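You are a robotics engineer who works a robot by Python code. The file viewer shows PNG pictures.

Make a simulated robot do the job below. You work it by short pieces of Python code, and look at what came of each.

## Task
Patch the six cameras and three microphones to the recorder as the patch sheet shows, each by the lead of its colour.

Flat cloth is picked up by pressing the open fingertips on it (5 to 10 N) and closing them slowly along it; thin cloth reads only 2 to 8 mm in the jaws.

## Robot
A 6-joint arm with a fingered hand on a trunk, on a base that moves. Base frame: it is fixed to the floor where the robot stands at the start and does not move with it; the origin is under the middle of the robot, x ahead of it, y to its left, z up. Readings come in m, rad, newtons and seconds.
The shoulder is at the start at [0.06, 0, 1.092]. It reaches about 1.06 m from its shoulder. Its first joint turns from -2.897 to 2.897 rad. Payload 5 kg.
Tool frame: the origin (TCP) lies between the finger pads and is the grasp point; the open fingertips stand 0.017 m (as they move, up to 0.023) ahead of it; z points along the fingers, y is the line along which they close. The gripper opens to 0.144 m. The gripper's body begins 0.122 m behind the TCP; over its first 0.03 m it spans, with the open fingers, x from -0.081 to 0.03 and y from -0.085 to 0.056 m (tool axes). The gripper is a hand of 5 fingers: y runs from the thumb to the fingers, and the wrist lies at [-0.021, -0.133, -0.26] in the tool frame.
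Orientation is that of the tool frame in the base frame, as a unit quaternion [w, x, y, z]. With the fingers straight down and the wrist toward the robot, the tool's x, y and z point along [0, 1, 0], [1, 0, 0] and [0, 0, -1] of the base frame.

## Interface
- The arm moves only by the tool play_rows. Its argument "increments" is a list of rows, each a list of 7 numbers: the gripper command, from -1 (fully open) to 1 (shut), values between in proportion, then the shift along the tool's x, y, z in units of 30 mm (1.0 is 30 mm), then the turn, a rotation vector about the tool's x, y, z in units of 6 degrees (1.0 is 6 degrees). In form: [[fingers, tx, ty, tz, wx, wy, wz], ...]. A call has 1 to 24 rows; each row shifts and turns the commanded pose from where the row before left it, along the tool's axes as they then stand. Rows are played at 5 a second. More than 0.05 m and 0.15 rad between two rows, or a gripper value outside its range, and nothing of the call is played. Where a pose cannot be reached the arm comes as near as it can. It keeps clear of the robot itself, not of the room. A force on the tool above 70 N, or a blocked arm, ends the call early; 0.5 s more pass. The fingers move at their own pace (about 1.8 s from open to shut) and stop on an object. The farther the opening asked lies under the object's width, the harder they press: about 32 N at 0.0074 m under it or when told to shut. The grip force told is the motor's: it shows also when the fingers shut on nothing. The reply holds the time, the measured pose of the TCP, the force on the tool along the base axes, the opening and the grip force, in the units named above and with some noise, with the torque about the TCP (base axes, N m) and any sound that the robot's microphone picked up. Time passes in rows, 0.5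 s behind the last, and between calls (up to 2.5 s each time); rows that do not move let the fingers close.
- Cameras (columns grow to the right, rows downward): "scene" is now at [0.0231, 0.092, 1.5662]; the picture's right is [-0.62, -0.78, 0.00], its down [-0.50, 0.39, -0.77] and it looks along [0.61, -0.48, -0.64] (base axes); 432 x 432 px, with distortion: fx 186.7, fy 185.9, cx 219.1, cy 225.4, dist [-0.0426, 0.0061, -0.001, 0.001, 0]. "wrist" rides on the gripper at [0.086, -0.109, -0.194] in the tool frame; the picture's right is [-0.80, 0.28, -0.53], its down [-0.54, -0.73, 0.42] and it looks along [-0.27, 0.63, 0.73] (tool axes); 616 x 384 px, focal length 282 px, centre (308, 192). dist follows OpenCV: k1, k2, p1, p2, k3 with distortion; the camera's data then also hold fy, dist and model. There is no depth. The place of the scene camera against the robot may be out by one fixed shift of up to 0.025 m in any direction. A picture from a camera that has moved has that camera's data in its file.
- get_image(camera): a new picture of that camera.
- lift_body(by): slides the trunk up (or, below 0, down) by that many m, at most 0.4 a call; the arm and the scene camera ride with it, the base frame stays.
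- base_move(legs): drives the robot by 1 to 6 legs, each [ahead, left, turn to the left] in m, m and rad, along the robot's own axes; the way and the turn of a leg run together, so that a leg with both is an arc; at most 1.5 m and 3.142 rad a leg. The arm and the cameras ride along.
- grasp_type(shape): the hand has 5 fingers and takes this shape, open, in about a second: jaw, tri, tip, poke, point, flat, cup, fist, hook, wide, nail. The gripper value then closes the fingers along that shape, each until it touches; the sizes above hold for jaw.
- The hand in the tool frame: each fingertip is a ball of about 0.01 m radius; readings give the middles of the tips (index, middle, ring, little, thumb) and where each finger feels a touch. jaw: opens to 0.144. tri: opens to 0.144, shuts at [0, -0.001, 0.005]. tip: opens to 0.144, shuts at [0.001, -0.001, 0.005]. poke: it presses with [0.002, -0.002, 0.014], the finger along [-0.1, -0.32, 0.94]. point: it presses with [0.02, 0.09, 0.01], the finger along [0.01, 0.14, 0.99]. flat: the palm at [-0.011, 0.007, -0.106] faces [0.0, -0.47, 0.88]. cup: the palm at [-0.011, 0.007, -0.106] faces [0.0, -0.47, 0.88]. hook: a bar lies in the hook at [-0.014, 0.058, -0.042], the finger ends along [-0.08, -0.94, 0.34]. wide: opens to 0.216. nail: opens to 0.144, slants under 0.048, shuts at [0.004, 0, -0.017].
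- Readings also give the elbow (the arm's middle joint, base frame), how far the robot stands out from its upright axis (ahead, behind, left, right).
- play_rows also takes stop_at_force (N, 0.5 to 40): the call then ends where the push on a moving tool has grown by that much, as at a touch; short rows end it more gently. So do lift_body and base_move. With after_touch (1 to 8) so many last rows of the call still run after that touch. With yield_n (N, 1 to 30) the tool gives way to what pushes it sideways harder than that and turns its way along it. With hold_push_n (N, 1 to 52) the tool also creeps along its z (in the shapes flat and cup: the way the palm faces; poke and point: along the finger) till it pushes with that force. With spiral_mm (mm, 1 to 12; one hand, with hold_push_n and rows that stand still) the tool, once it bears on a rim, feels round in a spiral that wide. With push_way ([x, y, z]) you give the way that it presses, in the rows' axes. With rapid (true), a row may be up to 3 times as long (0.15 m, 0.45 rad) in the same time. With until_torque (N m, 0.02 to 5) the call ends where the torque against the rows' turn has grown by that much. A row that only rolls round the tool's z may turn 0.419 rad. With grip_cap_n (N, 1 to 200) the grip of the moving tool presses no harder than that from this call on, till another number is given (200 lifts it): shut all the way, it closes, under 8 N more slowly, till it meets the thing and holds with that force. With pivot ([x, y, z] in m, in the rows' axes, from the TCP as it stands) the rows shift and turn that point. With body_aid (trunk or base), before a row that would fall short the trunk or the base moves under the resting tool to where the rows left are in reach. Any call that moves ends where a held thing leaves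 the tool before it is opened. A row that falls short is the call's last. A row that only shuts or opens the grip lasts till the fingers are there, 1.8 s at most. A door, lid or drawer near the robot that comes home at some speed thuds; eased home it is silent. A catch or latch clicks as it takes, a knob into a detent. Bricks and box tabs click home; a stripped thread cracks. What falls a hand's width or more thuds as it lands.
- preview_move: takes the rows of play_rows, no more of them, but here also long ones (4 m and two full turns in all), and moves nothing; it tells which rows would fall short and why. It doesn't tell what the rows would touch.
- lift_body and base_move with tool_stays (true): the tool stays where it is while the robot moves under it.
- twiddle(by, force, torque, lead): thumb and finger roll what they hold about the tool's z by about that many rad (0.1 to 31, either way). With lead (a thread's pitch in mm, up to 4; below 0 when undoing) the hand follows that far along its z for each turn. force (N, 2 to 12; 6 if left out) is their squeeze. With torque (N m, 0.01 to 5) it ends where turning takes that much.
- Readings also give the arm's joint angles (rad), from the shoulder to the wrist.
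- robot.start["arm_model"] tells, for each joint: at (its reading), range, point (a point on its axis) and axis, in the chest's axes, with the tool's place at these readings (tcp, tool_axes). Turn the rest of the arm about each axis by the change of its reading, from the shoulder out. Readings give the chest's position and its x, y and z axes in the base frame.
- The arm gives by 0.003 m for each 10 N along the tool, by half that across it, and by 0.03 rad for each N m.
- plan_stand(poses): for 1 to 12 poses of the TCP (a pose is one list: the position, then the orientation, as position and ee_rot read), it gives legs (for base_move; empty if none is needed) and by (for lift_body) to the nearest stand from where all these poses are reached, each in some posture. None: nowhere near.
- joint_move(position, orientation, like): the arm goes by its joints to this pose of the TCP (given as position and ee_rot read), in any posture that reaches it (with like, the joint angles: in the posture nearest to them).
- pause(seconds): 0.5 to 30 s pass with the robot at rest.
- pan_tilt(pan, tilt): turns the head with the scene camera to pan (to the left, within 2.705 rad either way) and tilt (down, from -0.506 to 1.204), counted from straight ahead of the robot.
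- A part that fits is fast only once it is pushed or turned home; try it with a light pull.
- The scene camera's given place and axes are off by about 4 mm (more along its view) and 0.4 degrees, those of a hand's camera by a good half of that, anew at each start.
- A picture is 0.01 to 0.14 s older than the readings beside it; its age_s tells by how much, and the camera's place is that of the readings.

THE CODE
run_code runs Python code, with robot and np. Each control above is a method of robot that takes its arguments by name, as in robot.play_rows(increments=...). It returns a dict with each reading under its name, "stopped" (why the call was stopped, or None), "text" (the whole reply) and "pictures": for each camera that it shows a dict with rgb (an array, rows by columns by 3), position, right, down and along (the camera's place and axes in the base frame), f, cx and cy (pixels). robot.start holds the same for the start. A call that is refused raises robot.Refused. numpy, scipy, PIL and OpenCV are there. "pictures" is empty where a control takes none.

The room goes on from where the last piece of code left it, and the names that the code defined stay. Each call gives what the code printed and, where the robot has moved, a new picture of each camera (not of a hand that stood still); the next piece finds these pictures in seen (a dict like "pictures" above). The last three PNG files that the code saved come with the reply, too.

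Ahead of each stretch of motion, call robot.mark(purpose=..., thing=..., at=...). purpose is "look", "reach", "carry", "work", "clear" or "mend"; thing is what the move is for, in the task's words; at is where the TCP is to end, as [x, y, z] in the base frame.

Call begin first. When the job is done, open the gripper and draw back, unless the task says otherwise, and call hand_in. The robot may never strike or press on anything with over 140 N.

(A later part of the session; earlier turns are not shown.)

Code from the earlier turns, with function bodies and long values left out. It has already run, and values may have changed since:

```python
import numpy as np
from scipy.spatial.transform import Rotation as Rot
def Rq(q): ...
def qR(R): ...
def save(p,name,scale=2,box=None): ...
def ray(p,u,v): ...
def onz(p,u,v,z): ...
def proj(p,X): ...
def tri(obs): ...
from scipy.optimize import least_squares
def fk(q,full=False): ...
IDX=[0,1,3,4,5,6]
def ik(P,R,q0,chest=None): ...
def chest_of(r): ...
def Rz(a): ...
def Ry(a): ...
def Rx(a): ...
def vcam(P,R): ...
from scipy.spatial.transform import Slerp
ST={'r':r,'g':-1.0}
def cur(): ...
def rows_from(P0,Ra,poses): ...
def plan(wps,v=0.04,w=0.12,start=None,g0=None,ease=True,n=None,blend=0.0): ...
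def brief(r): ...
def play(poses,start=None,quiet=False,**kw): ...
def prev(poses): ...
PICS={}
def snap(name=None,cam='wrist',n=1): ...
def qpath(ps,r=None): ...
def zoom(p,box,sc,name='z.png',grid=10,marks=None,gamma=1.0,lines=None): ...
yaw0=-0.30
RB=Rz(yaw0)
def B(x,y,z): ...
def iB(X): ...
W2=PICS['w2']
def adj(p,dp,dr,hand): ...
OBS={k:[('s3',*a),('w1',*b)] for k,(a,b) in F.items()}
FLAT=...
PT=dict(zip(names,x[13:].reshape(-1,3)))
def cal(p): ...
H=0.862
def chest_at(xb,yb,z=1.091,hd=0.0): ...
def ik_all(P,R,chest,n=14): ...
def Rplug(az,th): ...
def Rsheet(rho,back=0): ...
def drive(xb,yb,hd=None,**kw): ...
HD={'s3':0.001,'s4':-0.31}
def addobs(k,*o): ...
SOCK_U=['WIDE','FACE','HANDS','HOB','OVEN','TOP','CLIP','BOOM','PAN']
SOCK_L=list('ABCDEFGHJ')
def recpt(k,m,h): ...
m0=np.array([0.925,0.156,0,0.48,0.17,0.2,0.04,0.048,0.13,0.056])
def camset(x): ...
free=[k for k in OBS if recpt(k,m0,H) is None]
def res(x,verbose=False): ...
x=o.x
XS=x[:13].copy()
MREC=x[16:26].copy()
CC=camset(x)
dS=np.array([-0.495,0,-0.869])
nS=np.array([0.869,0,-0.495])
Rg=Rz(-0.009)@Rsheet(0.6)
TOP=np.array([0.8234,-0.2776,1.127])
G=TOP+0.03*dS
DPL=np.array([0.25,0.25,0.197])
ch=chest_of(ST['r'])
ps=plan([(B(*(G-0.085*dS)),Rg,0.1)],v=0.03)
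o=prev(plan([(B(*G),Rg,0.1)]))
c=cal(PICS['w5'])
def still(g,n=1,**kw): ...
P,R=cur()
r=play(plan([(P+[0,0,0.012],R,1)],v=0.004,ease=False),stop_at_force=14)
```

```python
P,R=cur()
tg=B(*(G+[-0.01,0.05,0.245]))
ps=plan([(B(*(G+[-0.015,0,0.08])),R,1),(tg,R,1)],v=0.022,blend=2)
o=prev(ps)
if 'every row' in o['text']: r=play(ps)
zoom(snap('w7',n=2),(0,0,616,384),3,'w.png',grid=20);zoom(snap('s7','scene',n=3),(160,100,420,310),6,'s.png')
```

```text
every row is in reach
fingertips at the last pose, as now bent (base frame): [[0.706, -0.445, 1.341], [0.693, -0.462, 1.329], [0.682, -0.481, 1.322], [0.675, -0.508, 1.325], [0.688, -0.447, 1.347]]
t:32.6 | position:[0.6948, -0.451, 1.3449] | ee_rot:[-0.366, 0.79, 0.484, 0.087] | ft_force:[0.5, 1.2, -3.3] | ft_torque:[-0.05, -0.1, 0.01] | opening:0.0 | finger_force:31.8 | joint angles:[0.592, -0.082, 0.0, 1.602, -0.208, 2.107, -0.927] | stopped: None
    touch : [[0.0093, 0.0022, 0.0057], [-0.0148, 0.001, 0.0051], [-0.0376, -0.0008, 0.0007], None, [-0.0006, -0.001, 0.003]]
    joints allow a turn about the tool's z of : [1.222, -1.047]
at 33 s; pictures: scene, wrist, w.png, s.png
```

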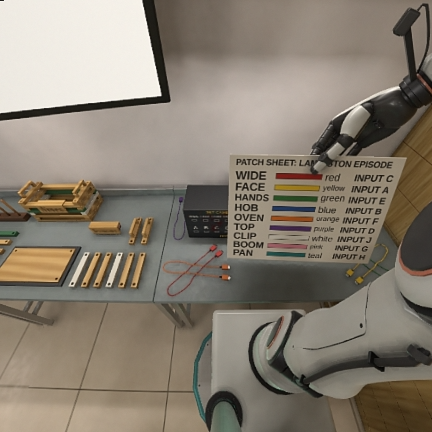

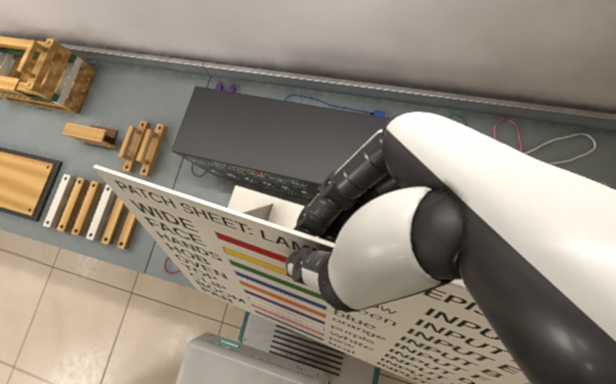

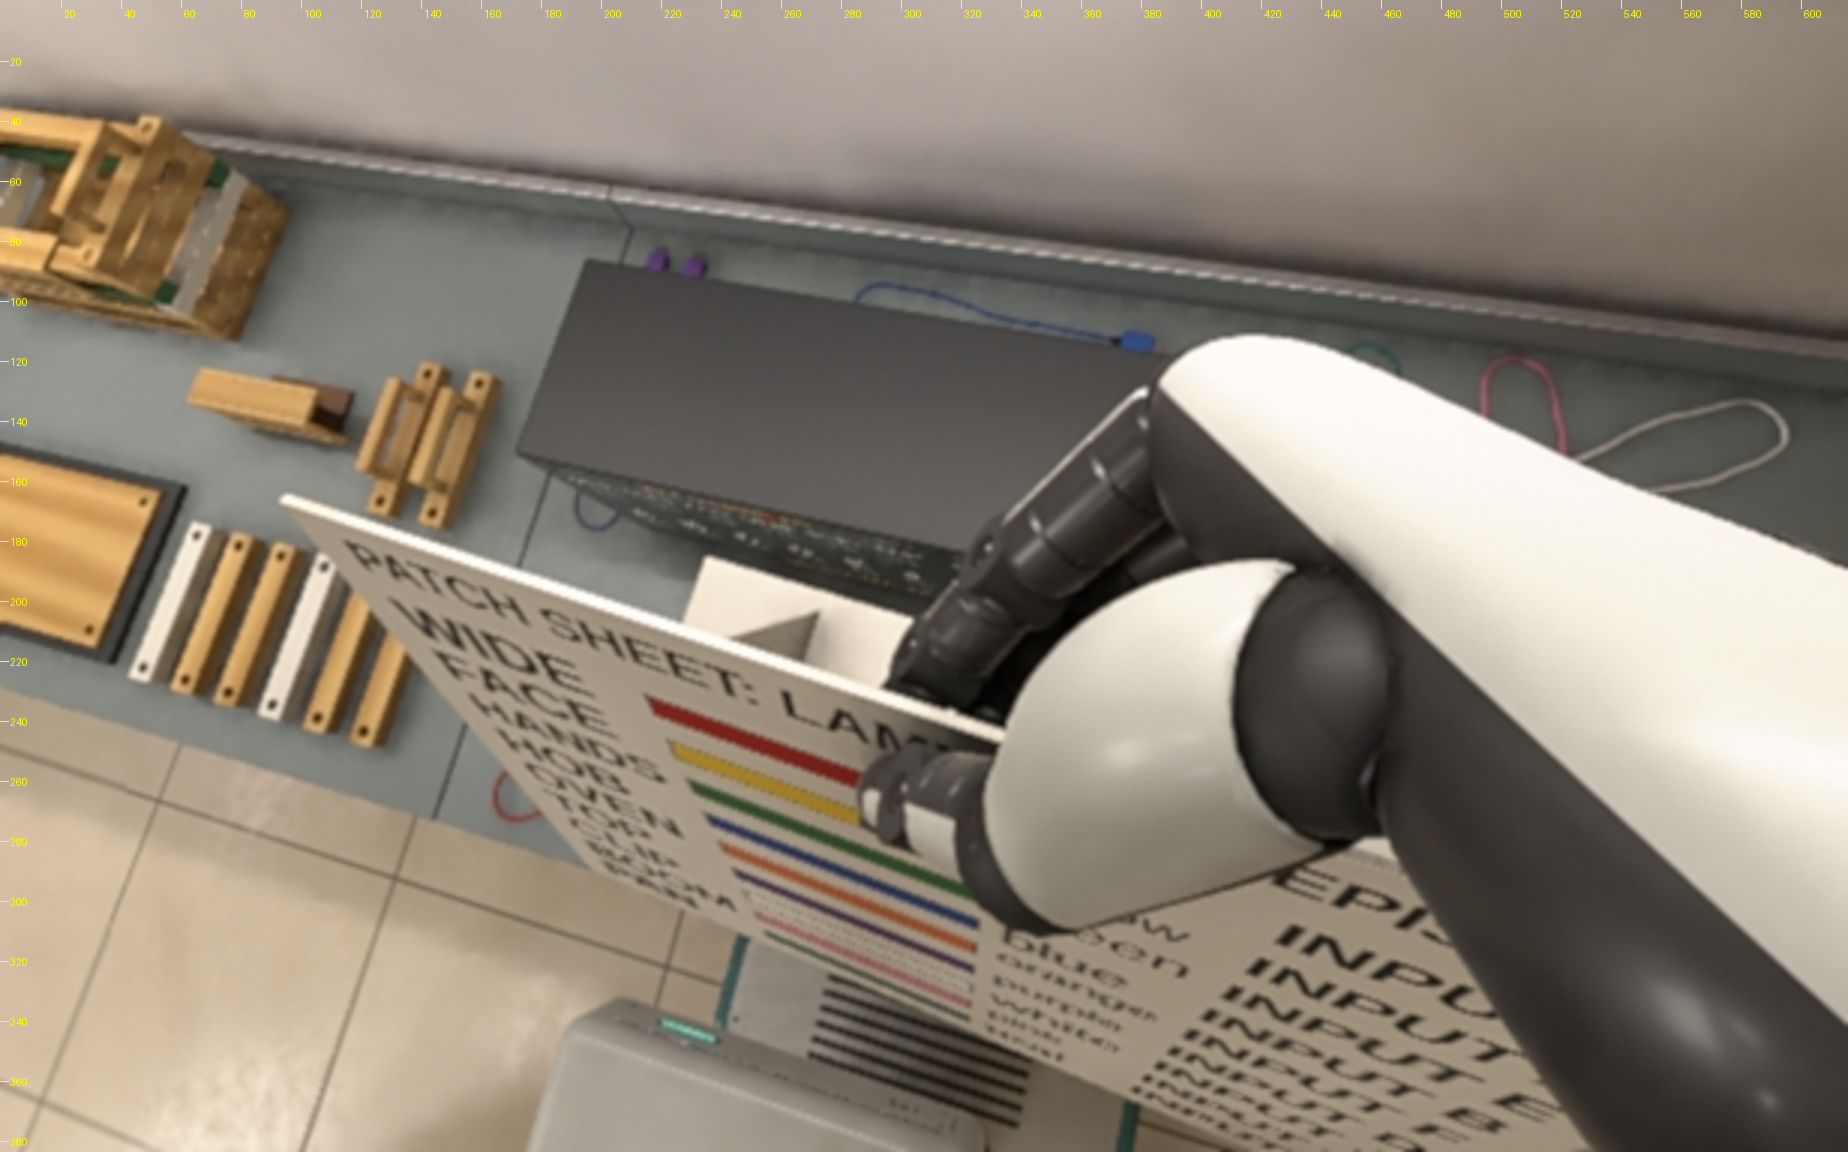

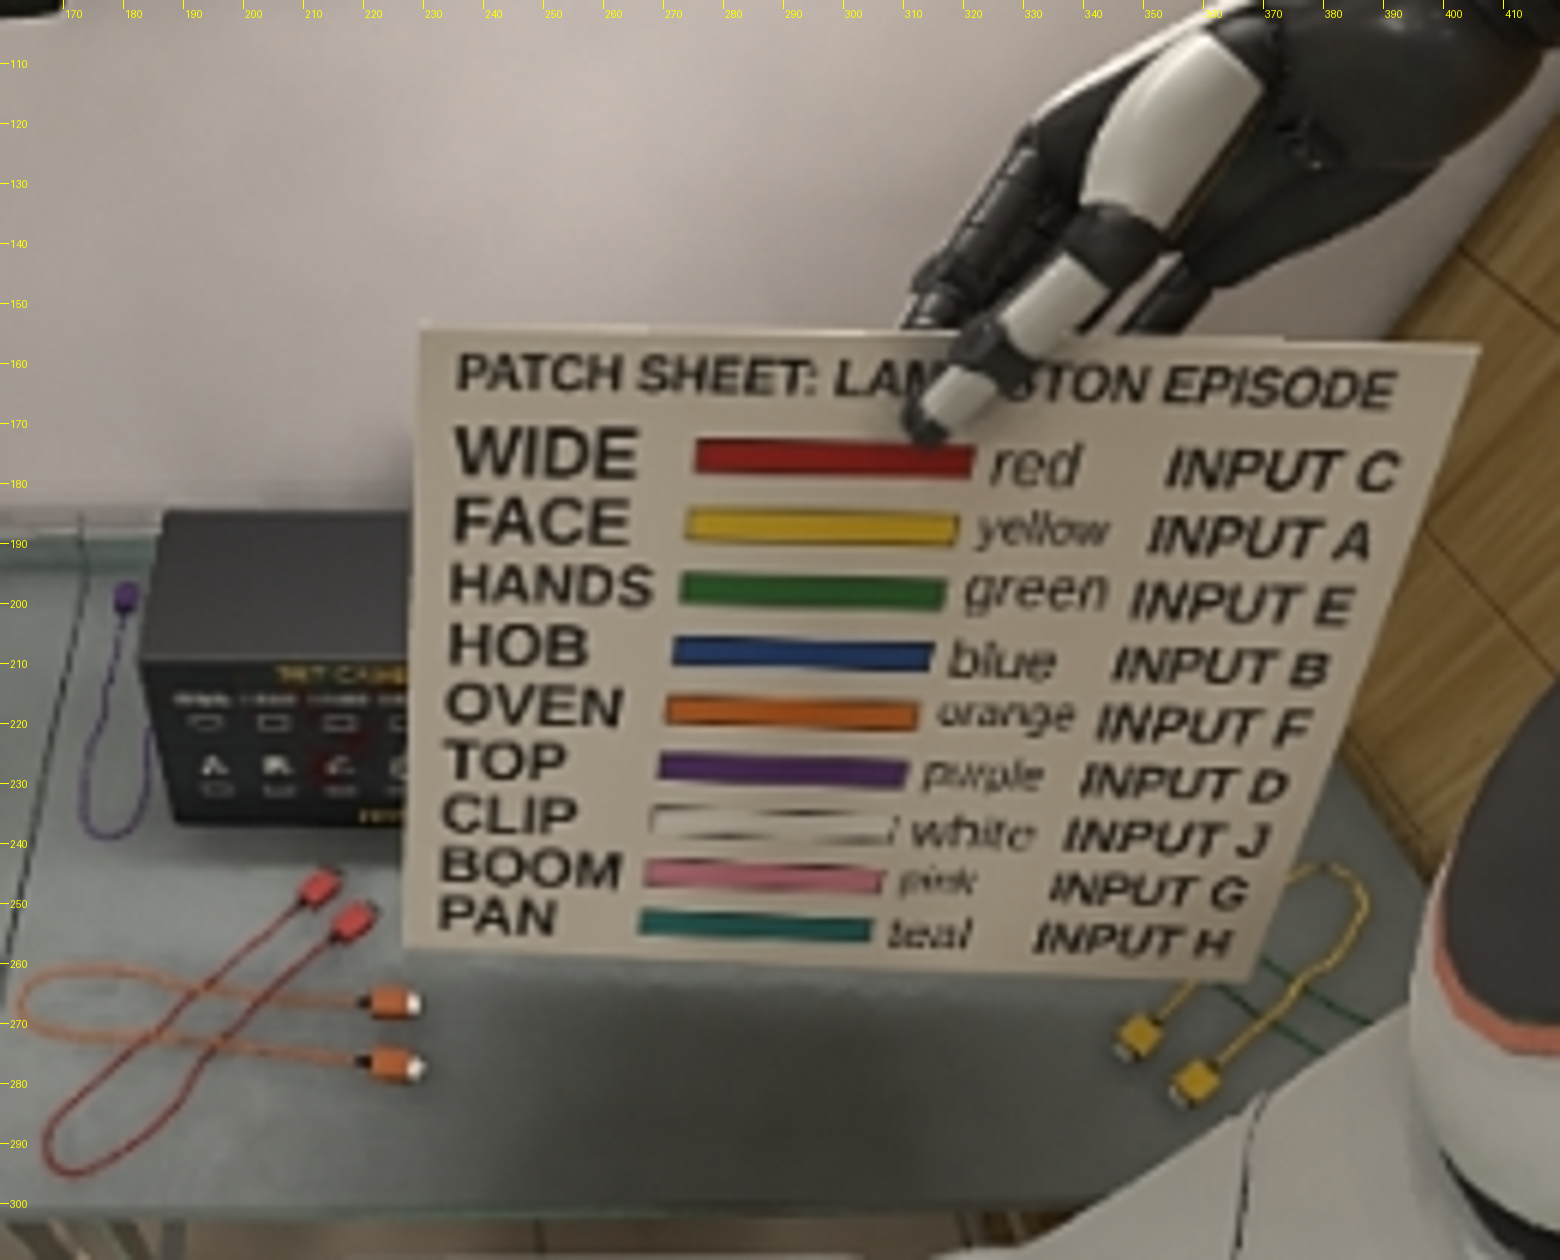

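```python
def cal(p):
    if 'dist' in p: return adj(p,Rz(ST['r']['robot x, y, heading'][2])@XS[1:4],XS[4:7],False)
    return adj(p,XS[7:10],XS[10:13],True)
SH={k:PT['sheet'+k].copy() for k in['TL','TR','BL','BR','BackL']};SH['BackR']=SH['BackL']+SH['BR']-SH['BL']
G0=B(*G)
def fit_sheet(obs,P):
    def f(x):
        Rr=Rot.from_rotvec(x[3:]).as_matrix()
        return np.concatenate([proj(c,P+x[:3]+Rr@(SH[k]-G0))[0]-[u,v] for c,k,u,v in obs])
    o=least_squares(f,np.zeros(6));print('res',np.round(o.fun,1));return o.x[:3],Rot.from_rotvec(o.x[3:]).as_matrix()
cw,cs=cal(PICS['w7']),cal(PICS['s7']);P,R=cur()
dt,Rr=fit_sheet([(cw,'TL',93,165.3),(cw,'BackL',234.7,184.8),(cw,'BL',198.5,291),(cs,'TL',229.4,153.8),(cs,'TR',406.2,157),(cs,'BL',226.5,257.2),(cs,'BR',367.6,262.8)],P)
print(np.round(iB(dt),4),np.round(iB(Rot.from_matrix(Rr).as_rotvec()),3))
for k in SH: print(k,np.round(iB(P+dt+Rr@(SH[k]-G0)),3))
# hand pose that puts the sheet level on the recorder
Rlev=Rz(-0.01)@Rr.T@R
Pset=G0+B(*DPL)-Rz(-0.01)@Rr.T@dt
ps=plan([(Pset+[0,0,0.025],Rlev,1)],v=0.022)
print(np.round(iB(Pset),3),np.round(qpath(ps)[::3],2));o=prev(ps)
```

```text
res [ 0.2  0.2 -0.5  1.  -0.5 -1.4  0.2 -0.2  0.4 -0.8  0.9  0.9 -0.5  0.1]
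[ 0.0016 -0.0036  0.0012] [-0.032 -0.021 -0.06 ]
TL [ 0.828 -0.019  1.365]
TR [ 0.798 -0.439  1.38 ]
BL [ 0.683 -0.018  1.1  ]
BR [ 0.654 -0.438  1.112]
BackL [ 0.874 -0.031  1.104]
BackR [ 0.844 -0.451  1.117]
[ 1.057 -0.024  1.297] [[ 0.56 -0.08  0.    1.6  -0.19  2.08 -0.89  0.  ]
 [ 0.44 -0.    0.    1.54 -0.14  1.99 -0.74  0.  ]
 [ 0.32  0.1   0.    1.43 -0.1   1.92 -0.61  0.  ]
 [ 0.22  0.22  0.    1.3  -0.08  1.88 -0.5   0.  ]
 [ 0.13  0.37  0.    1.11 -0.08  1.88 -0.41  0.  ]
 [ 0.06  0.54  0.    0.87 -0.1   1.93 -0.35  0.  ]]
every row is in reach
fingertips at the last pose, as now bent (base frame): [[1.014, -0.328, 1.317], [1.001, -0.345, 1.306], [0.99, -0.365, 1.298], [0.985, -0.392, 1.299], [0.995, -0.331, 1.323]]
at 33 s; pictures: scene, wrist
```

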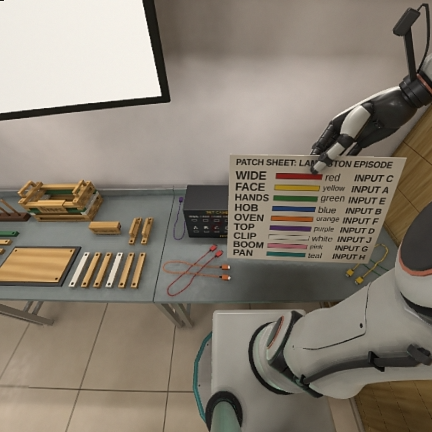

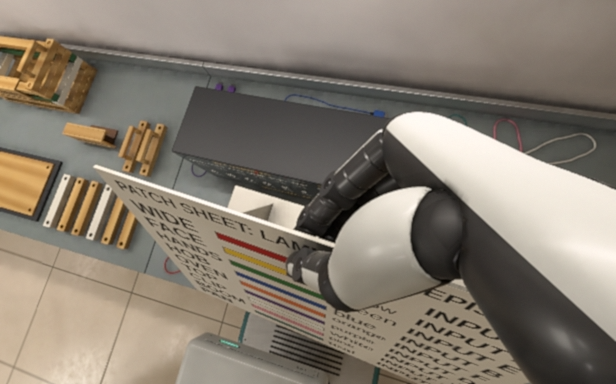

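```python
r=play(ps)
r=play(plan([(Pset-[0,0,0.008],Rlev,1)],v=0.004,ease=False),stop_at_force=4)
print(np.round(iB(r['position']),4),np.round(iB(Pset),4))
zoom(snap('w8',n=2),(0,0,616,384),3,'w.png',grid=20);zoom(snap('s8','scene',n=3),(140,60,400,310),5,'s.png')
```

```text
t:37.1 | position:[1.0047, -0.3361, 1.3217] | ee_rot:[-0.385, 0.771, 0.499, 0.083] | ft_force:[0.4, 0.1, -3.3] | ft_torque:[-0.04, -0.09, 0.04] | opening:0.0 | finger_force:31.9 | joint angles:[0.061, 0.565, 0.0, 0.831, -0.11, 1.941, -0.342] | stopped: None
    touch : [[0.0091, 0.0022, 0.006], [-0.0149, 0.0012, 0.005], [-0.0393, -0.0002, 0.0014], None, [-0.0008, -0.001, 0.0039]]
    joints allow a turn about the tool's z of : [0.349, -1.396]
t:39.2 | position:[1.0029, -0.3348, 1.2993] | ee_rot:[-0.386, 0.771, 0.499, 0.083] | ft_force:[-0.2, 0.0, -1.7] | ft_torque:[0.02, -0.11, 0.0] | opening:0.0 | finger_force:31.9 | joint angles:[0.061, 0.536, 0.0, 0.932, -0.068, 1.859, -0.337] | stopped: stopped in row 8: the force on the tool changed by as much as was asked; the commanded pose now lies on the row's line, as far along as the tool got
    touch : [[0.0086, 0.0037, 0.0067], [-0.0148, 0.0012, 0.0049], [-0.0383, -0.0016, 0.0004], None, [-0.0003, -0.0006, 0.0029]]
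    joints allow a turn about the tool's z of : [0.524, -1.571]
    stopped in row 8 : the force on the tool changed by as much as was asked; the commanded pose now lies on the row's line, as far along as the tool got
[ 1.057  -0.0235  1.2993] [ 1.0567 -0.0241  1.2969]
at 39 s; pictures: scene, wrist, w.png, s.png
```

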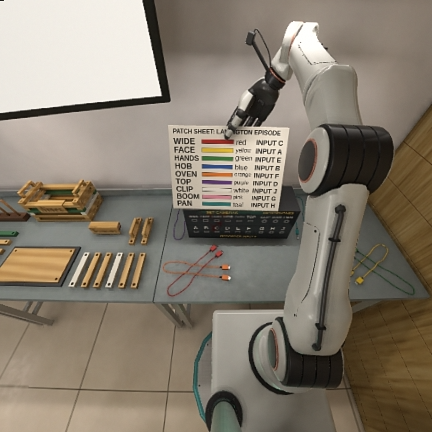

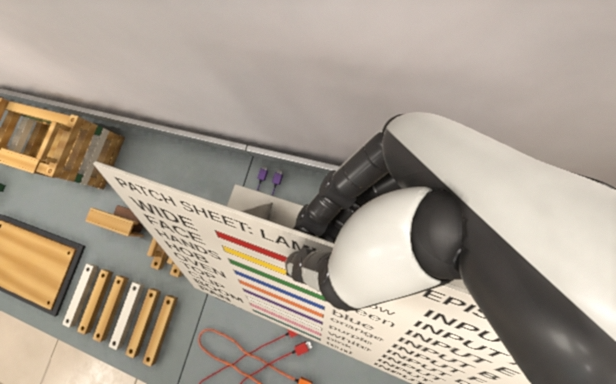

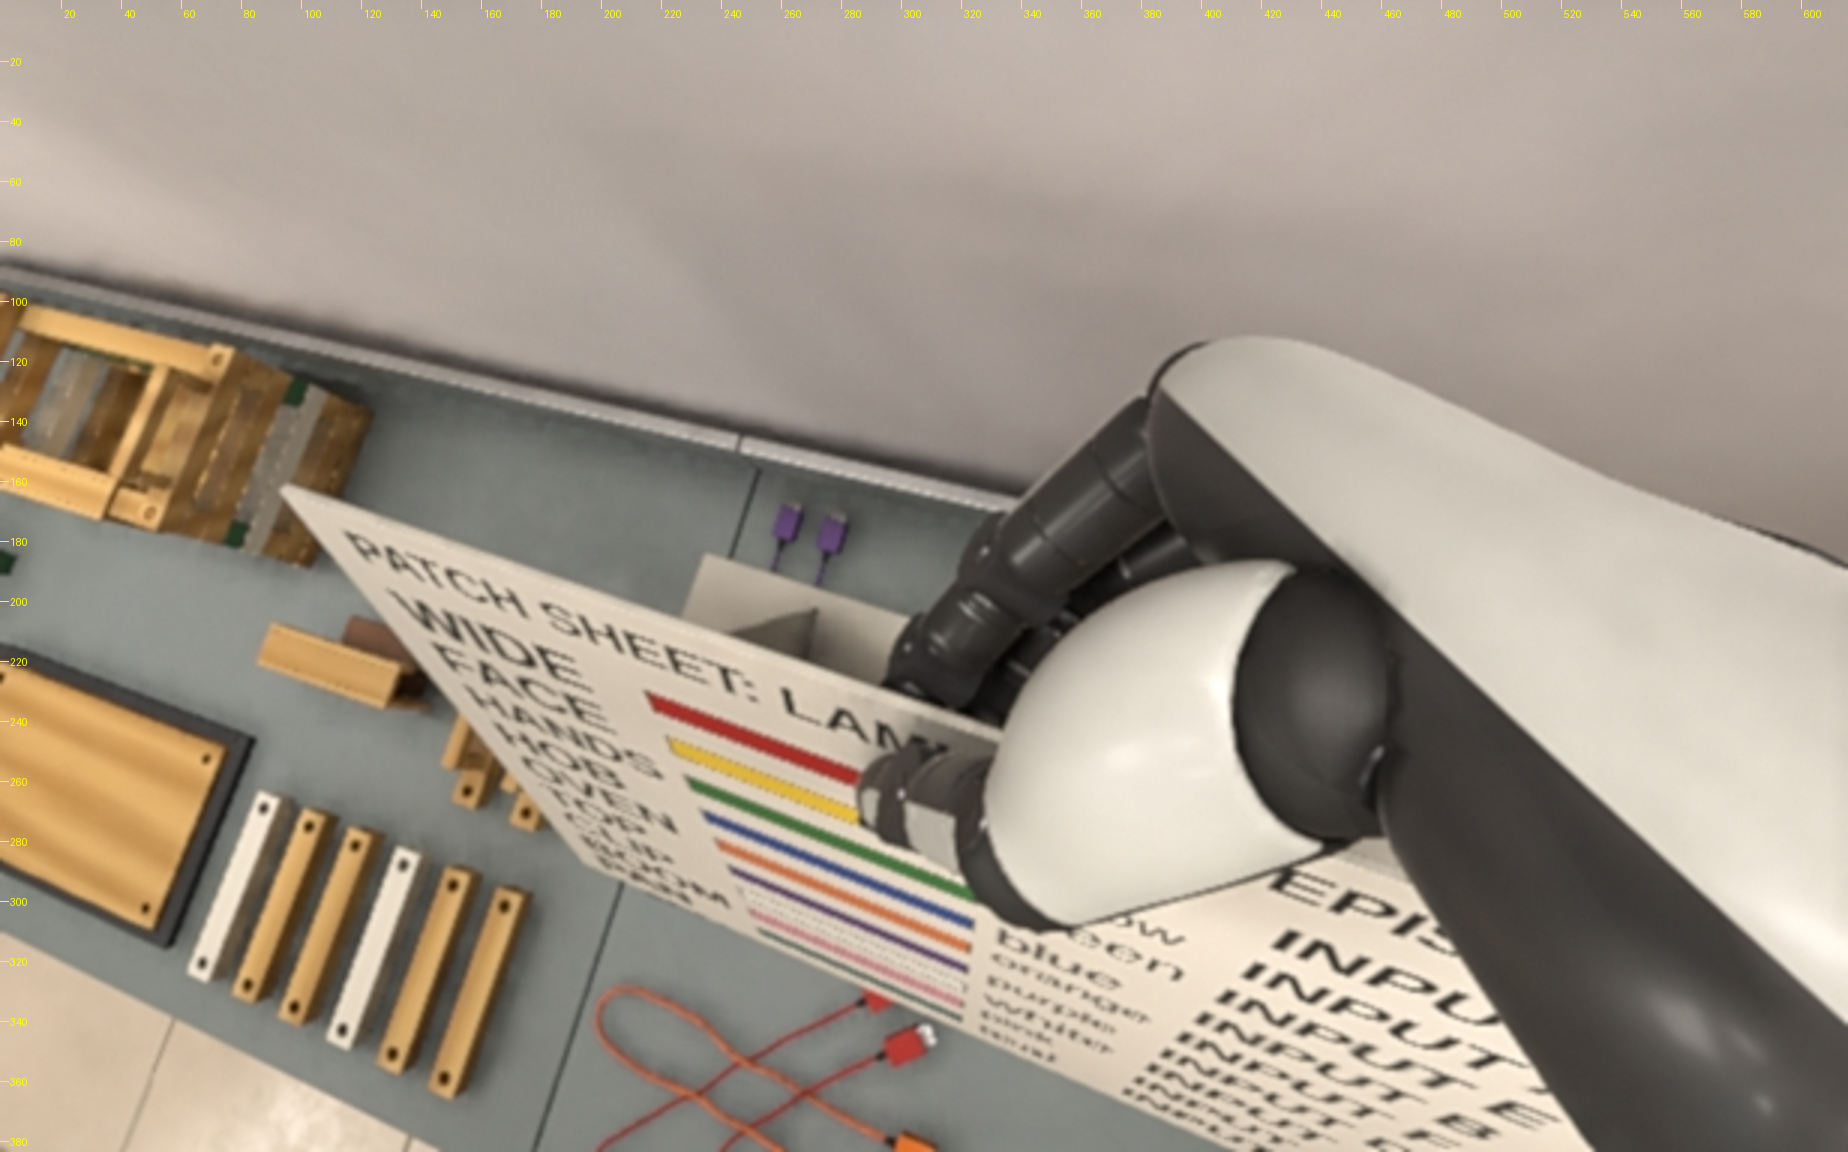

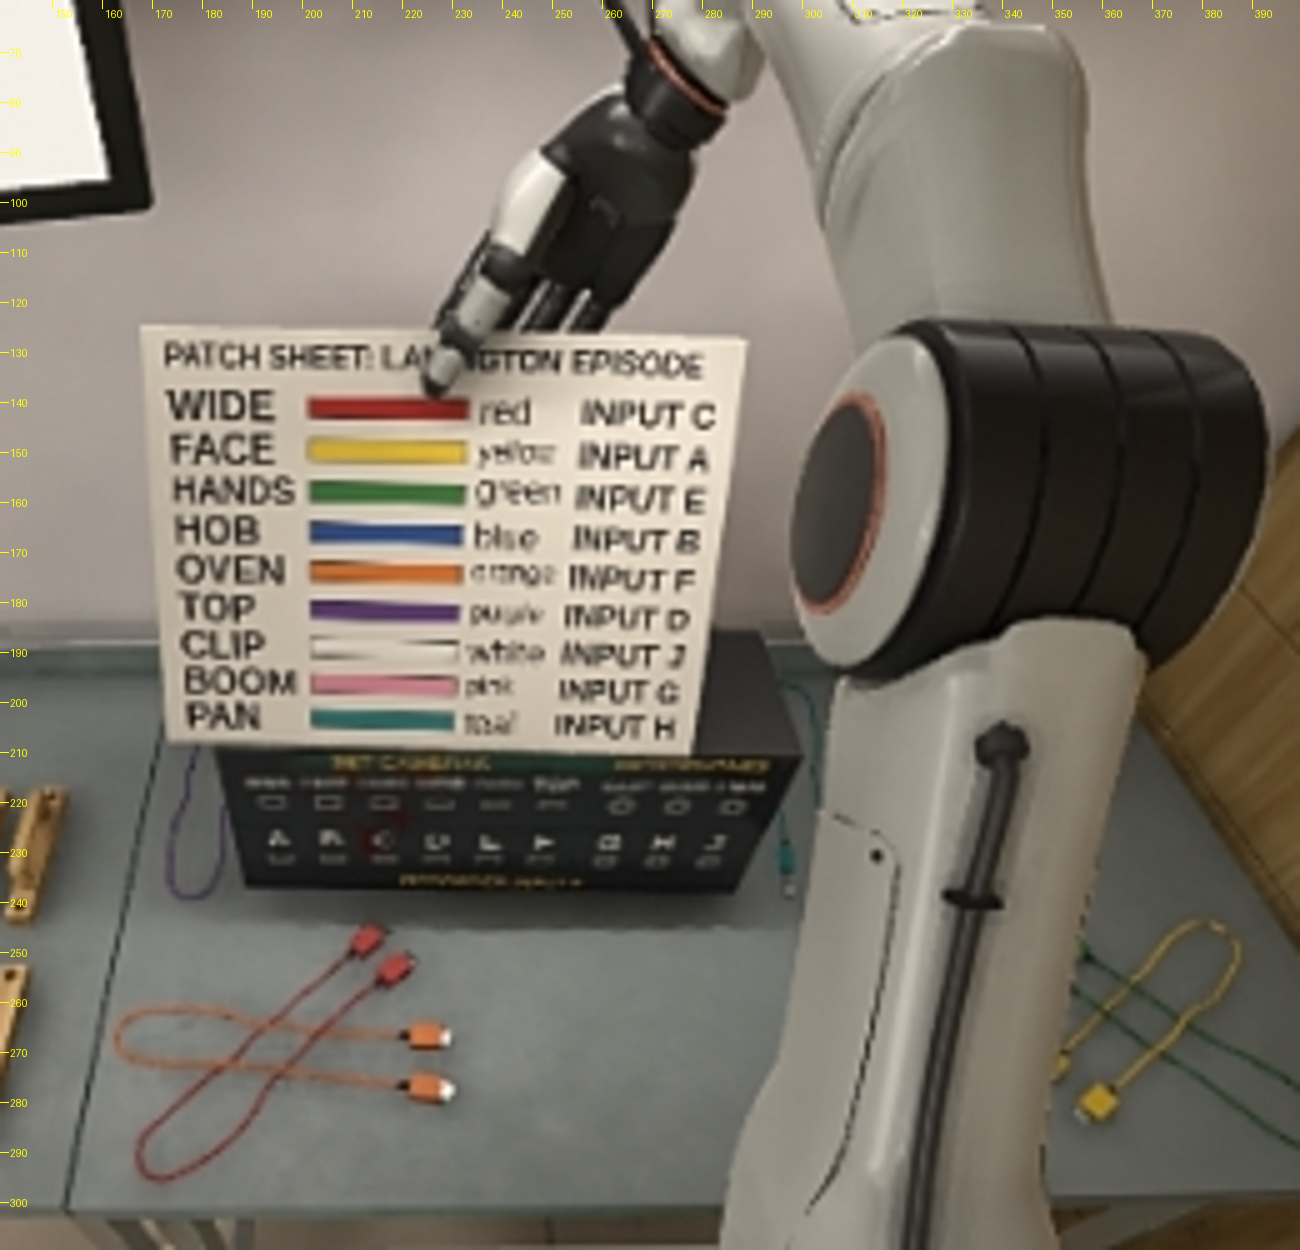

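```python
P,R=cur()
robot.mark(purpose="clear",thing="the patch sheet",at=list(P-R[:,2]*0.11))
r=play([(P-[0,0,0.0012],R,1.0),(P-[0,0,0.0012],R,0.95),(P-[0,0,0.0012],R,0.6),(P-[0,0,0.0012],R,0.2),(P-[0,0,0.0012],R,0.2)])
SHEET_ON=cur()
PICS['w9']=snap(n=2)
P,R=cur()
P1=P+B(0.025,-0.05,0.075);R1=RB@Ry(-0.2)@RB.T@R
P2=B(0.93,-0.06,1.405);R2=RB@Ry(-0.5)@RB.T@R
ps=plan([(P1,R1,0.2),(P1+B(-0.01,-0.005,0.03),RB@Ry(-0.32)@RB.T@R,0.2),(P2,R2,0.2)],v=0.025,w=0.08)
print(np.round(qpath(ps),2));o=prev(ps)
ft=np.array(r['fingertips'])
for Pp,Rp,g in ps:
    T=np.array([iB(Pp+Rp@f) for f in ft]);top=TOP+DPL
    print(np.round((T-top)@dS,3),np.round((T-top)@nS,3),np.round(T[:,2].min(),3))
zoom(PICS['w9'],(0,0,616,384),2,'w.png',grid=20)
```

```text
t:41.6 | position:[1.0032, -0.3334, 1.2979] | ee_rot:[-0.386, 0.771, 0.499, 0.083] | ft_force:[0.0, 0.1, 0.0] | ft_torque:[0.0, 0.02, -0.03] | opening:0.0564 | finger_force:0.0 | joint angles:[0.059, 0.532, 0.0, 0.939, -0.066, 1.852, -0.335] | stopped: None
    mean force : [0.11, -0.14, 0.47]
    joints allow a turn about the tool's z of : [0.524, -1.571]
[[ 0.07  0.53  0.    0.93 -0.06  1.85 -0.34  0.  ]
 [ 0.08  0.53  0.    0.89 -0.06  1.85 -0.36  0.  ]
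 [ 0.11  0.53  0.    0.84 -0.05  1.86 -0.39  0.  ]
 [ 0.13  0.54  0.    0.79 -0.04  1.87 -0.41  0.  ]
 [ 0.15  0.51  0.    0.79 -0.02  1.85 -0.43  0.  ]
 [ 0.16  0.43  0.    0.87  0.04  1.76 -0.44  0.  ]
 [ 0.16  0.32  0.    1.03  0.1   1.67 -0.45  0.  ]
 [ 0.17  0.21  0.    1.18  0.14  1.6  -0.46  0.  ]
 [ 0.17  0.11  0.    1.31  0.18  1.54 -0.48  0.  ]
 [ 0.18  0.02  0.    1.42  0.22  1.49 -0.5   0.  ]
 [ 0.19 -0.07  0.    1.52  0.25  1.45 -0.52  0.  ]
 [ 0.19 -0.14  0.    1.6   0.27  1.43 -0.53  0.  ]
 [ 0.2  -0.17  0.    1.63  0.28  1.42 -0.54  0.  ]]
every row is in reach
fingertips at the last pose, as now bent (base frame): [[0.91, -0.334, 1.405], [0.904, -0.352, 1.39], [0.9, -0.375, 1.382], [0.895, -0.401, 1.383], [0.831, -0.322, 1.404]]
[0.021 0.035 0.044 0.042 0.025] [ 0.035  0.036  0.038  0.042 -0.043] 1.266
[0.003 0.017 0.026 0.023 0.01 ] [ 0.032  0.034  0.036  0.04  -0.047] 1.284
[-0.019 -0.005  0.004  0.001 -0.008] [ 0.028  0.03   0.033  0.037 -0.05 ] 1.304
[-0.041 -0.027 -0.018 -0.021 -0.026] [ 0.023  0.027  0.03   0.034 -0.054] 1.325
[-0.061 -0.047 -0.039 -0.041 -0.041] [ 0.015  0.019  0.023  0.026 -0.062] 1.346
[-0.077 -0.064 -0.056 -0.059 -0.051] [-0.001  0.004  0.009  0.012 -0.076] 1.368
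[-0.071 -0.058 -0.05  -0.054 -0.043] [-0.021 -0.016 -0.011 -0.008 -0.095] 1.373
[-0.061 -0.048 -0.04  -0.044 -0.03 ] [-0.043 -0.036 -0.031 -0.029 -0.115] 1.375
[-0.051 -0.038 -0.03  -0.034 -0.018] [-0.064 -0.057 -0.052 -0.049 -0.135] 1.376
[-0.04  -0.028 -0.02  -0.024 -0.005] [-0.085 -0.078 -0.073 -0.07  -0.156] 1.378
[-0.03  -0.017 -0.01  -0.014  0.007] [-0.106 -0.099 -0.094 -0.091 -0.176] 1.379
[-0.021 -0.009 -0.002 -0.006  0.017] [-0.123 -0.116 -0.11  -0.108 -0.192] 1.38
[-0.018 -0.006  0.001 -0.002  0.022] [-0.131 -0.123 -0.117 -0.115 -0.199] 1.381
at 42 s; pictures: scene, wrist, w.png
```

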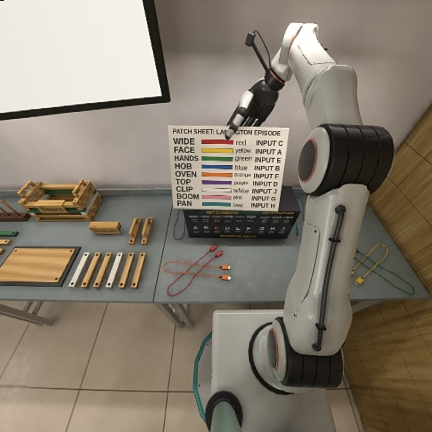

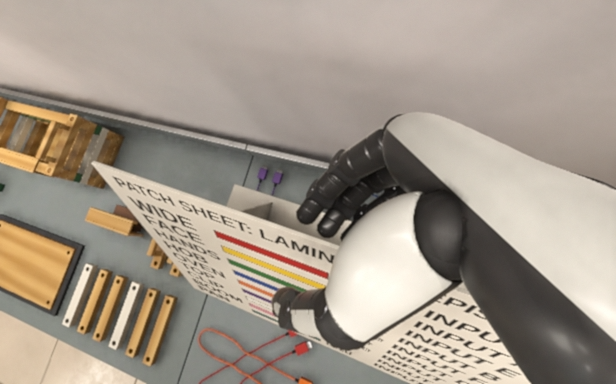

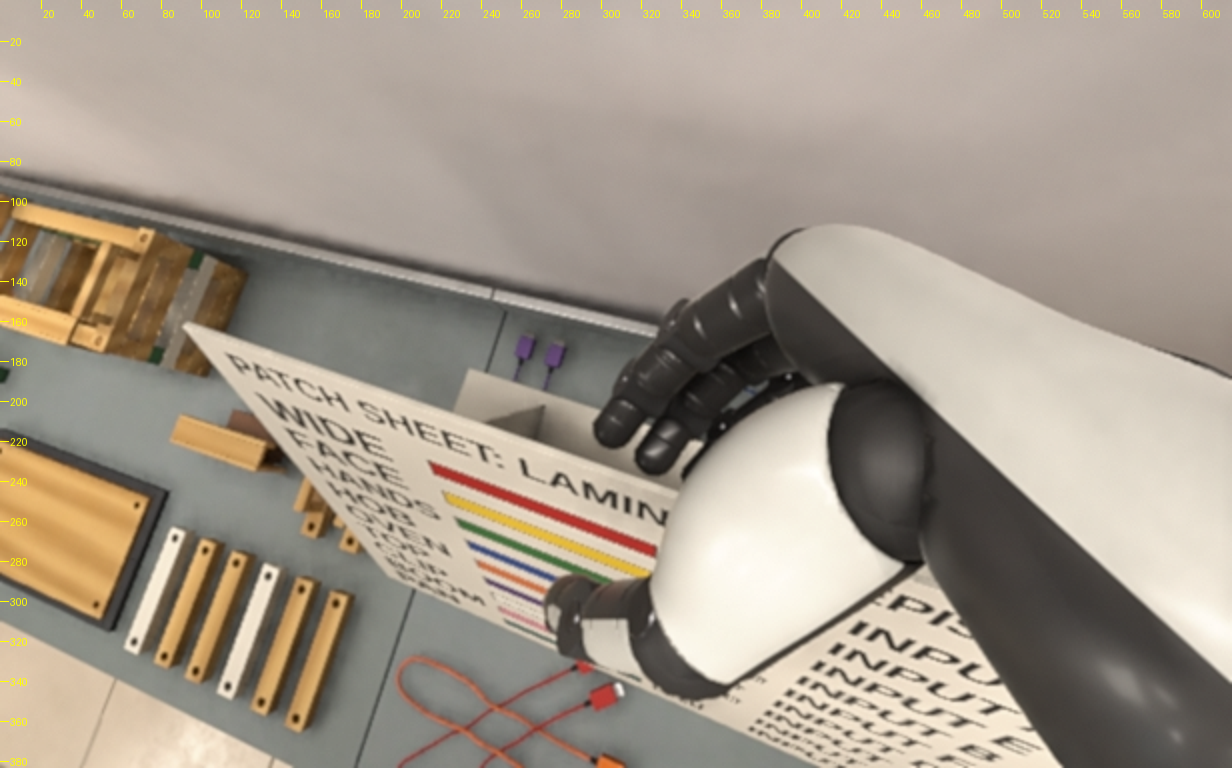

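```python
RREC=RB@Rz(MREC[2]);OREC=B(MREC[0],MREC[1],H)
def boxd(X,o,R,lo,hi):
    L=(X-o)@R;d=np.maximum(np.array(lo)-L,L-np.array(hi))
    return np.linalg.norm(np.maximum(d,0),axis=1)+np.minimum(d.max(1),0)
SHEETOFF={'d':DPL.copy()}
def envd(X):
    o=np.zeros(3);E={}
    E['bench']=boxd(X,o,RB,(0.62,-0.86,H-0.03),(1.25,2,H))
    E['lip']=boxd(X,o,RB,(1.227,-0.86,H),(1.25,2,H+0.045))
    E['wall']=1.248-(X@RB)[:,0];E['rwall']=(X@RB)[:,1]+0.86
    E['rec']=boxd(X,OREC,RREC,(0,-MREC[3],0),(MREC[4],0,MREC[5]))
    if SHEETOFF['d'] is not None:
        t=B(*(TOP+SHEETOFF['d']));Rs_=RB@np.stack([dS,[0,1,0],nS],1)
        E['sheet']=np.minimum(boxd(X,t,Rs_,(0,-0.212,-0.003),(0.305,0.212,0.003)),boxd(X,B(*SHEETOFF['d']),RB,(0.673,-0.489,H),(0.867,-0.066,H+0.005)))
    E['kit']=boxd(X,o,RB,(0.67,0.32,H),(1.07,0.75,H+0.06))
    return E
def seg(a,b,ra,rb,n=4): return [(*(np.array(a)*(1-t)+np.array(b)*t),ra*(1-t)+rb*t) for t in np.linspace(0,1,n)]
BODY=seg((0.015,0.035,-0.10),(-0.062,0.03,-0.11),0.018,0.018)+seg((0.008,-0.01,-0.135),(-0.055,-0.01,-0.14),0.024,0.024)+seg((0.008,-0.06,-0.135),(-0.045,-0.05,-0.165),0.025,0.028,3)
BODY+=seg((-0.021,-0.075,-0.185),(-0.021,-0.133,-0.26),0.038,0.052)+[(0.088,-0.115,-0.202,0.022)]+seg((0.08,-0.115,-0.205),(0.0,-0.10,-0.215),0.01,0.01)
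def handsph(ft):
    S=list(BODY)
    for f,k in zip(ft[:4],[(0.012,0.04,-0.10),(-0.014,0.04,-0.10),(-0.038,0.038,-0.10),(-0.062,0.032,-0.11)]):
        f=np.array(f);k=np.array(k);m=(f+k)/2;m[1]=max(m[1]+0.012,0.04);S+=seg(f,m,0.01,0.012)+seg(m,k,0.012,0.013,3)
    S+=seg(ft[4],(0.008,-0.06,-0.09),0.01,0.022,6)
    return np.array(S)
def clear(P,R,q=None,ft=None,chest=None,tips=True):
    S=handsph(ft or ST['r']['fingertips']);X=P+S[:,:3]@R.T;rad=S[:,3]
    if not tips:
        k=np.linalg.norm(S[:,:3]-[0,0,0],axis=1)>0.045;X=X[k];rad=rad[k]
    if q is not None:
        c,A=chest or chest_of(ST['r']);J=fk(q,True)[2]@A.T+c
        a=np.array(seg(J[1],J[3],0.075,0.075,5)+seg(J[3],J[4],0.07,0.062,3)+seg(J[4],J[5],0.06,0.055,6))
        X=np.vstack([X,a[:,:3]]);rad=np.r_[rad,a[:,3]]
    return {k:float((v-rad).min()) for k,v in envd(X).items()}
def check(ps,show=True,pre=True,**kw):
    Q=qpath(ps);m={}
    for i,((P,R,g),q) in enumerate(zip(ps,Q)):
        for k,v in clear(P,R,q[:7],**kw).items():
            if k not in m or v<m[k][0]: m[k]=(round(v,3),i)
    dq=np.abs(np.diff(np.vstack([ST['r']['joint angles'],Q[:,:7]]),axis=0)).max()
    print(len(ps),'rows; ikerr',round(Q[:,7].max(),4),'max dq',round(dq,2),'end q',np.round(Q[-1,IDX],2),{k:v for k,v in m.items() if v[0]<0.08})
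    ok=Q[:,7].max()<1e-3
    if pre:
        t=robot.preview_move(increments=rows_from(*cur(),[ps[i] for i in np.unique(np.linspace(0,len(ps)-1,min(24,len(ps))).round().astype(int))]))['text']
        if 'every row' not in t: print(t);ok=False
    return ok
Rv=Rplug(np.radians(-30),np.radians(30));Pv=B(0.80,0.04,1.02)
Rm=Slerp([0,1],Rot.from_matrix([R2,Rv]))(0.3).as_matrix()
ps=plan([(P1,R1,0.2),(P1+B(-0.01,-0.005,0.03),RB@Ry(-0.32)@RB.T@R,0.2),(B(0.95,-0.05,1.40),R2,0.2),(B(0.88,0.0,1.26),Rm,0.2),(Pv,Rv,0.2)],v=0.032,w=0.11,blend=1.0)
check(ps)
print(np.round(qpath(ps)[::3],2))
c=vcam(Pv,Rv);print(np.round(iB(c['position']),3),{k:np.round(proj(c,recpt(k,MREC,H))[0]).tolist() for k in ['A','C','F','WIDE','TOP','rec_TRfront']},proj(c,PT['red1']))
```

```text
29 rows; ikerr 0.0 max dq 0.38 end q [-0.92  0.37  1.96 -1.06  1.79  2.84] {'sheet': (0.018, 1)}
[[ 0.07  0.53  0.    0.92 -0.06  1.85 -0.34  0.  ]
 [ 0.15  0.48  0.    0.83 -0.    1.82 -0.43  0.  ]
 [ 0.16  0.08  0.    1.36  0.21  1.49 -0.47  0.  ]
 [ 0.09 -0.25  0.    1.8   0.26  1.15 -0.27  0.  ]
 [-0.17 -0.48  0.    2.14 -0.13  0.79  0.56  0.  ]
 [-0.51 -0.51  0.    2.31 -0.87  0.89  1.57  0.  ]
 [-0.76 -0.37  0.    2.33 -1.21  1.23  2.11  0.  ]
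 [-0.89 -0.13  0.    2.26 -1.27  1.5   2.43  0.  ]
 [-0.93  0.12  0.    2.13 -1.2   1.67  2.66  0.  ]
 [-0.92  0.34  0.    1.98 -1.08  1.78  2.82  0.  ]]
[0.835 0.146 1.232] {'A': [175.0, 414.0], 'C': [182.0, 303.0], 'F': [188.0, 199.0], 'WIDE': [138.0, 410.0], 'TOP': [170.0, 157.0], 'rec_TRfront': [168.0, 28.0]} [[246.89811722 318.03136391]]
at 42 s; pictures: scene, wrist
```

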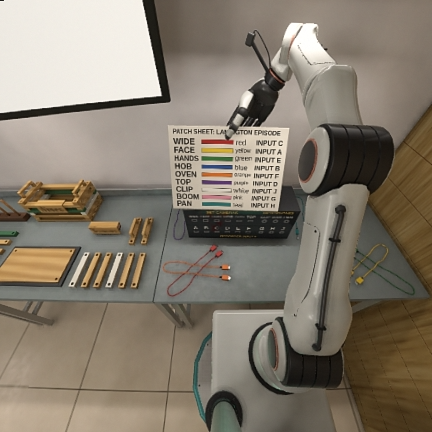

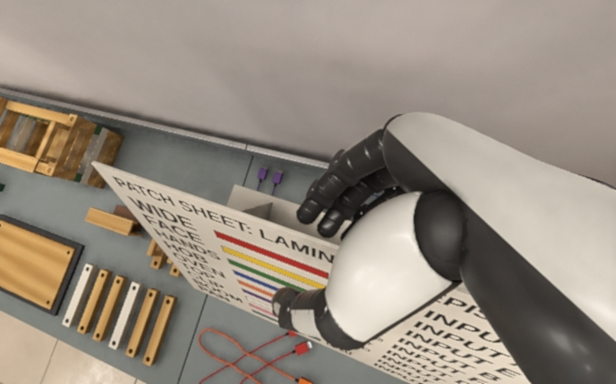

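```python
c2=cal(W2)
def plugpose(c,tip,back,z=0.007):
    a,b=iB(onz(c,*tip,H+z)),iB(onz(c,*back,H+z));d=a-b
    return np.round(a[:2],3),np.round(b[:2],3),round(np.degrees(np.arctan2(d[1],d[0]))),round(np.linalg.norm(d),4)
for k,t,b in [('white1',(125.5,118),(148,108)),('white2',(140,131.5),(161,120)),('pink1',(220.5,162.5),(207.5,143.5)),('pink2',(206,168),(199,156)),('green1',(213,183),(227.5,191.5)),('green2',(205.5,196.5),(220,205.5)),('yel1',(204.5,249),(215.5,235.5)),('yel2',(221.5,261),(232.5,246.5))]:
    print(k,plugpose(c2,t,b))
print('teal',plugpose(cal(PICS['s8']),(297.5,238.5),(296.3,228)))
th=np.radians(30)
T={'insA':((0.90,0.115,0.913),0),'insF':((0.90,-0.126,0.913),0),'insJ':((0.90,-0.29,0.913),0),'upWIDE':((0.86,0.115,0.993),0),'red':((0.86,0.036,0.873),-45),'orange':((0.76,-0.015,0.873),-90),'purple':((1.187,0.225,0.873),0),
   'yellow':((0.69,-0.55,0.873),130),'green':((0.80,-0.56,0.873),40),'teal':((0.96,-0.38,0.873),180),'white':((1.03,-0.52,0.873),120),'pink':((0.92,-0.63,0.873),190)}
for base in [(0.373,-0.152),(0.25,0.0),(0.3,0.2),(0.38,-0.38)]:
    print(base)
    for k,(Pp,az) in T.items():
        print('   ',k,sorted([np.round(q[IDX],2).tolist() for q in ik_all(B(*Pp),Rplug(np.radians(az),th),chest_at(*base,1.171,yaw0),10)],key=lambda q:q[4]))
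```

```text
white1 (array([ 1.058, -0.471]), array([ 1.087, -0.524]), 119, np.float64(0.0613))
white2 (array([ 1.02, -0.49]), array([ 1.052, -0.543]), 121, np.float64(0.062))
pink1 (array([ 0.919, -0.646]), array([ 0.978, -0.633]), -167, np.float64(0.0603))
pink2 (array([ 0.908, -0.604]), array([ 0.943, -0.599]), -172, np.float64(0.0355))
green1 (array([ 0.865, -0.606]), array([ 0.837, -0.633]), 43, np.float64(0.0391))
green2 (array([ 0.835, -0.577]), array([ 0.806, -0.601]), 40, np.float64(0.0382))
yel1 (array([ 0.718, -0.533]), array([ 0.739, -0.565]), 123, np.float64(0.0388))
yel2 (array([ 0.682, -0.558]), array([ 0.704, -0.592]), 122, np.float64(0.0413))
teal (array([ 0.908, -0.373]), array([ 0.972, -0.384]), 170, np.float64(0.0647))
(0.373, -0.152)
    insA [[-0.9, 0.62, 1.88, 2.65, -1.33, 0.47], [-0.9, 0.62, 1.89, -1.24, 1.33, 2.86]]
    insF [[-0.47, 0.35, 2.38, 2.09, -0.98, 0.47]]
    insJ [[0.01, 0.29, 2.49, 1.54, -0.77, 0.48]]
    upWIDE [[-0.96, 0.42, 1.97, 2.78, -1.48, 0.45], [-0.96, 0.42, 1.97, -1.22, 1.48, 2.74]]
    red []
    orange [[-0.56, 0.77, 1.76, -2.64, -1.71, 1.27], [-0.56, 0.76, 1.76, -0.54, 1.71, -2.92]]
    purple []
    yellow [[1.17, 0.98, 1.32, -2.08, -1.84, 1.84], [1.17, 0.98, 1.32, -0.11, 1.84, -2.47]]
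    green [[1.17, 0.58, 2.13, -1.16, -0.71, 1.54], [1.17, 0.58, 2.13, 1.61, 0.71, -1.96]]
    teal []
    white []
    pink []
(0.25, 0.0)
    insA [[-0.51, 0.61, 1.9, 2.33, -1.1, 0.25], [-0.51, 0.61, 1.9, -1.4, 1.1, 2.8]]
    insF [[-0.02, 0.5, 2.12, 1.78, -0.76, 0.2], [-0.02, 0.5, 2.12, -1.75, 0.76, 2.95]]
    insJ [[0.34, 0.54, 2.04, 1.44, -0.54, 0.11], [0.34, 0.54, 2.04, -1.98, 0.54, 2.98]]
    upWIDE [[-0.56, 0.38, 2.02, 2.45, -1.19, 0.18], [-0.56, 0.38, 2.02, -1.34, 1.19, 2.67]]
    red [[-0.41, 0.86, 1.58, -1.12, 1.56, 2.86]]
    orange [[-0.23, 0.88, 1.54, -2.83, -1.82, 1.1]]
    purple []
    yellow []
    green [[1.09, 0.93, 1.43, -1.65, -0.65, 2.17], [1.09, 0.93, 1.43, 1.16, 0.65, -1.3]]
    teal []
    white []
    pink []
(0.3, 0.2)
    insA [[-0.13, 0.42, 2.27, 1.81, -0.82, 0.32]]
    insF [[0.45, 0.49, 2.14, 1.19, -0.5, 0.25]]
    insJ [[0.74, 0.65, 1.83, 1.01, -0.26, 0.07]]
    upWIDE [[-0.14, 0.13, 2.39, 2.02, -0.85, 0.08], [-0.14, 0.13, 2.39, -1.57, 0.85, 2.77]]
    red [[-0.07, 0.67, 1.94, 2.55, -1.23, 0.51], [-0.07, 0.67, 1.94, -1.27, 1.23, 2.98]]
    orange []
    purple [[-0.23, 1.13, 1.04, 2.43, -1.09, -0.25], [-0.23, 1.13, 1.04, -1.3, 1.09, 2.31]]
    yellow []
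    green []
    teal []
    white []
    pink []
(0.38, -0.38)
    insA [[-1.11, 1.08, 1.03, -1.26, 1.85, 2.48]]
    insF [[-0.89, 0.6, 1.94, 2.64, -1.31, 0.48], [-0.89, 0.6, 1.94, -1.24, 1.31, 2.89]]
    insJ [[-0.62, 0.4, 2.3, 2.28, -1.07, 0.48]]
    upWIDE [[-1.16, 0.91, 1.14, -1.29, 1.96, 2.42]]
    red [[-0.98, 1.31, 0.7, -2.51, -2.42, 1.32], [-0.98, 1.31, 0.7, -1.22, 2.42, 2.61]]
    orange [[-0.85, 1.09, 1.11, -2.21, -2.14, 1.72], [-0.85, 1.09, 1.11, -0.55, 2.14, -2.9]]
    purple []
    yellow [[0.99, 0.6, 2.1, -2.11, -1.33, 1.51], [0.99, 0.6, 2.1, 0.28, 1.33, -2.38]]
    green []
    teal [[0.2, 1.08, 1.14, -2.0, -1.9, 1.98], [0.2, 1.08, 1.14, -0.07, 1.9, -2.38]]
    white [[0.55, 0.97, 1.34, -1.85, -1.34, 2.08], [0.55, 0.97, 1.34, 0.54, 1.34, -1.81]]
    pink [[0.5, 1.31, 0.7, -1.95, -2.46, 2.01]]
at 42 s; pictures: none, as the robot has not moved
```

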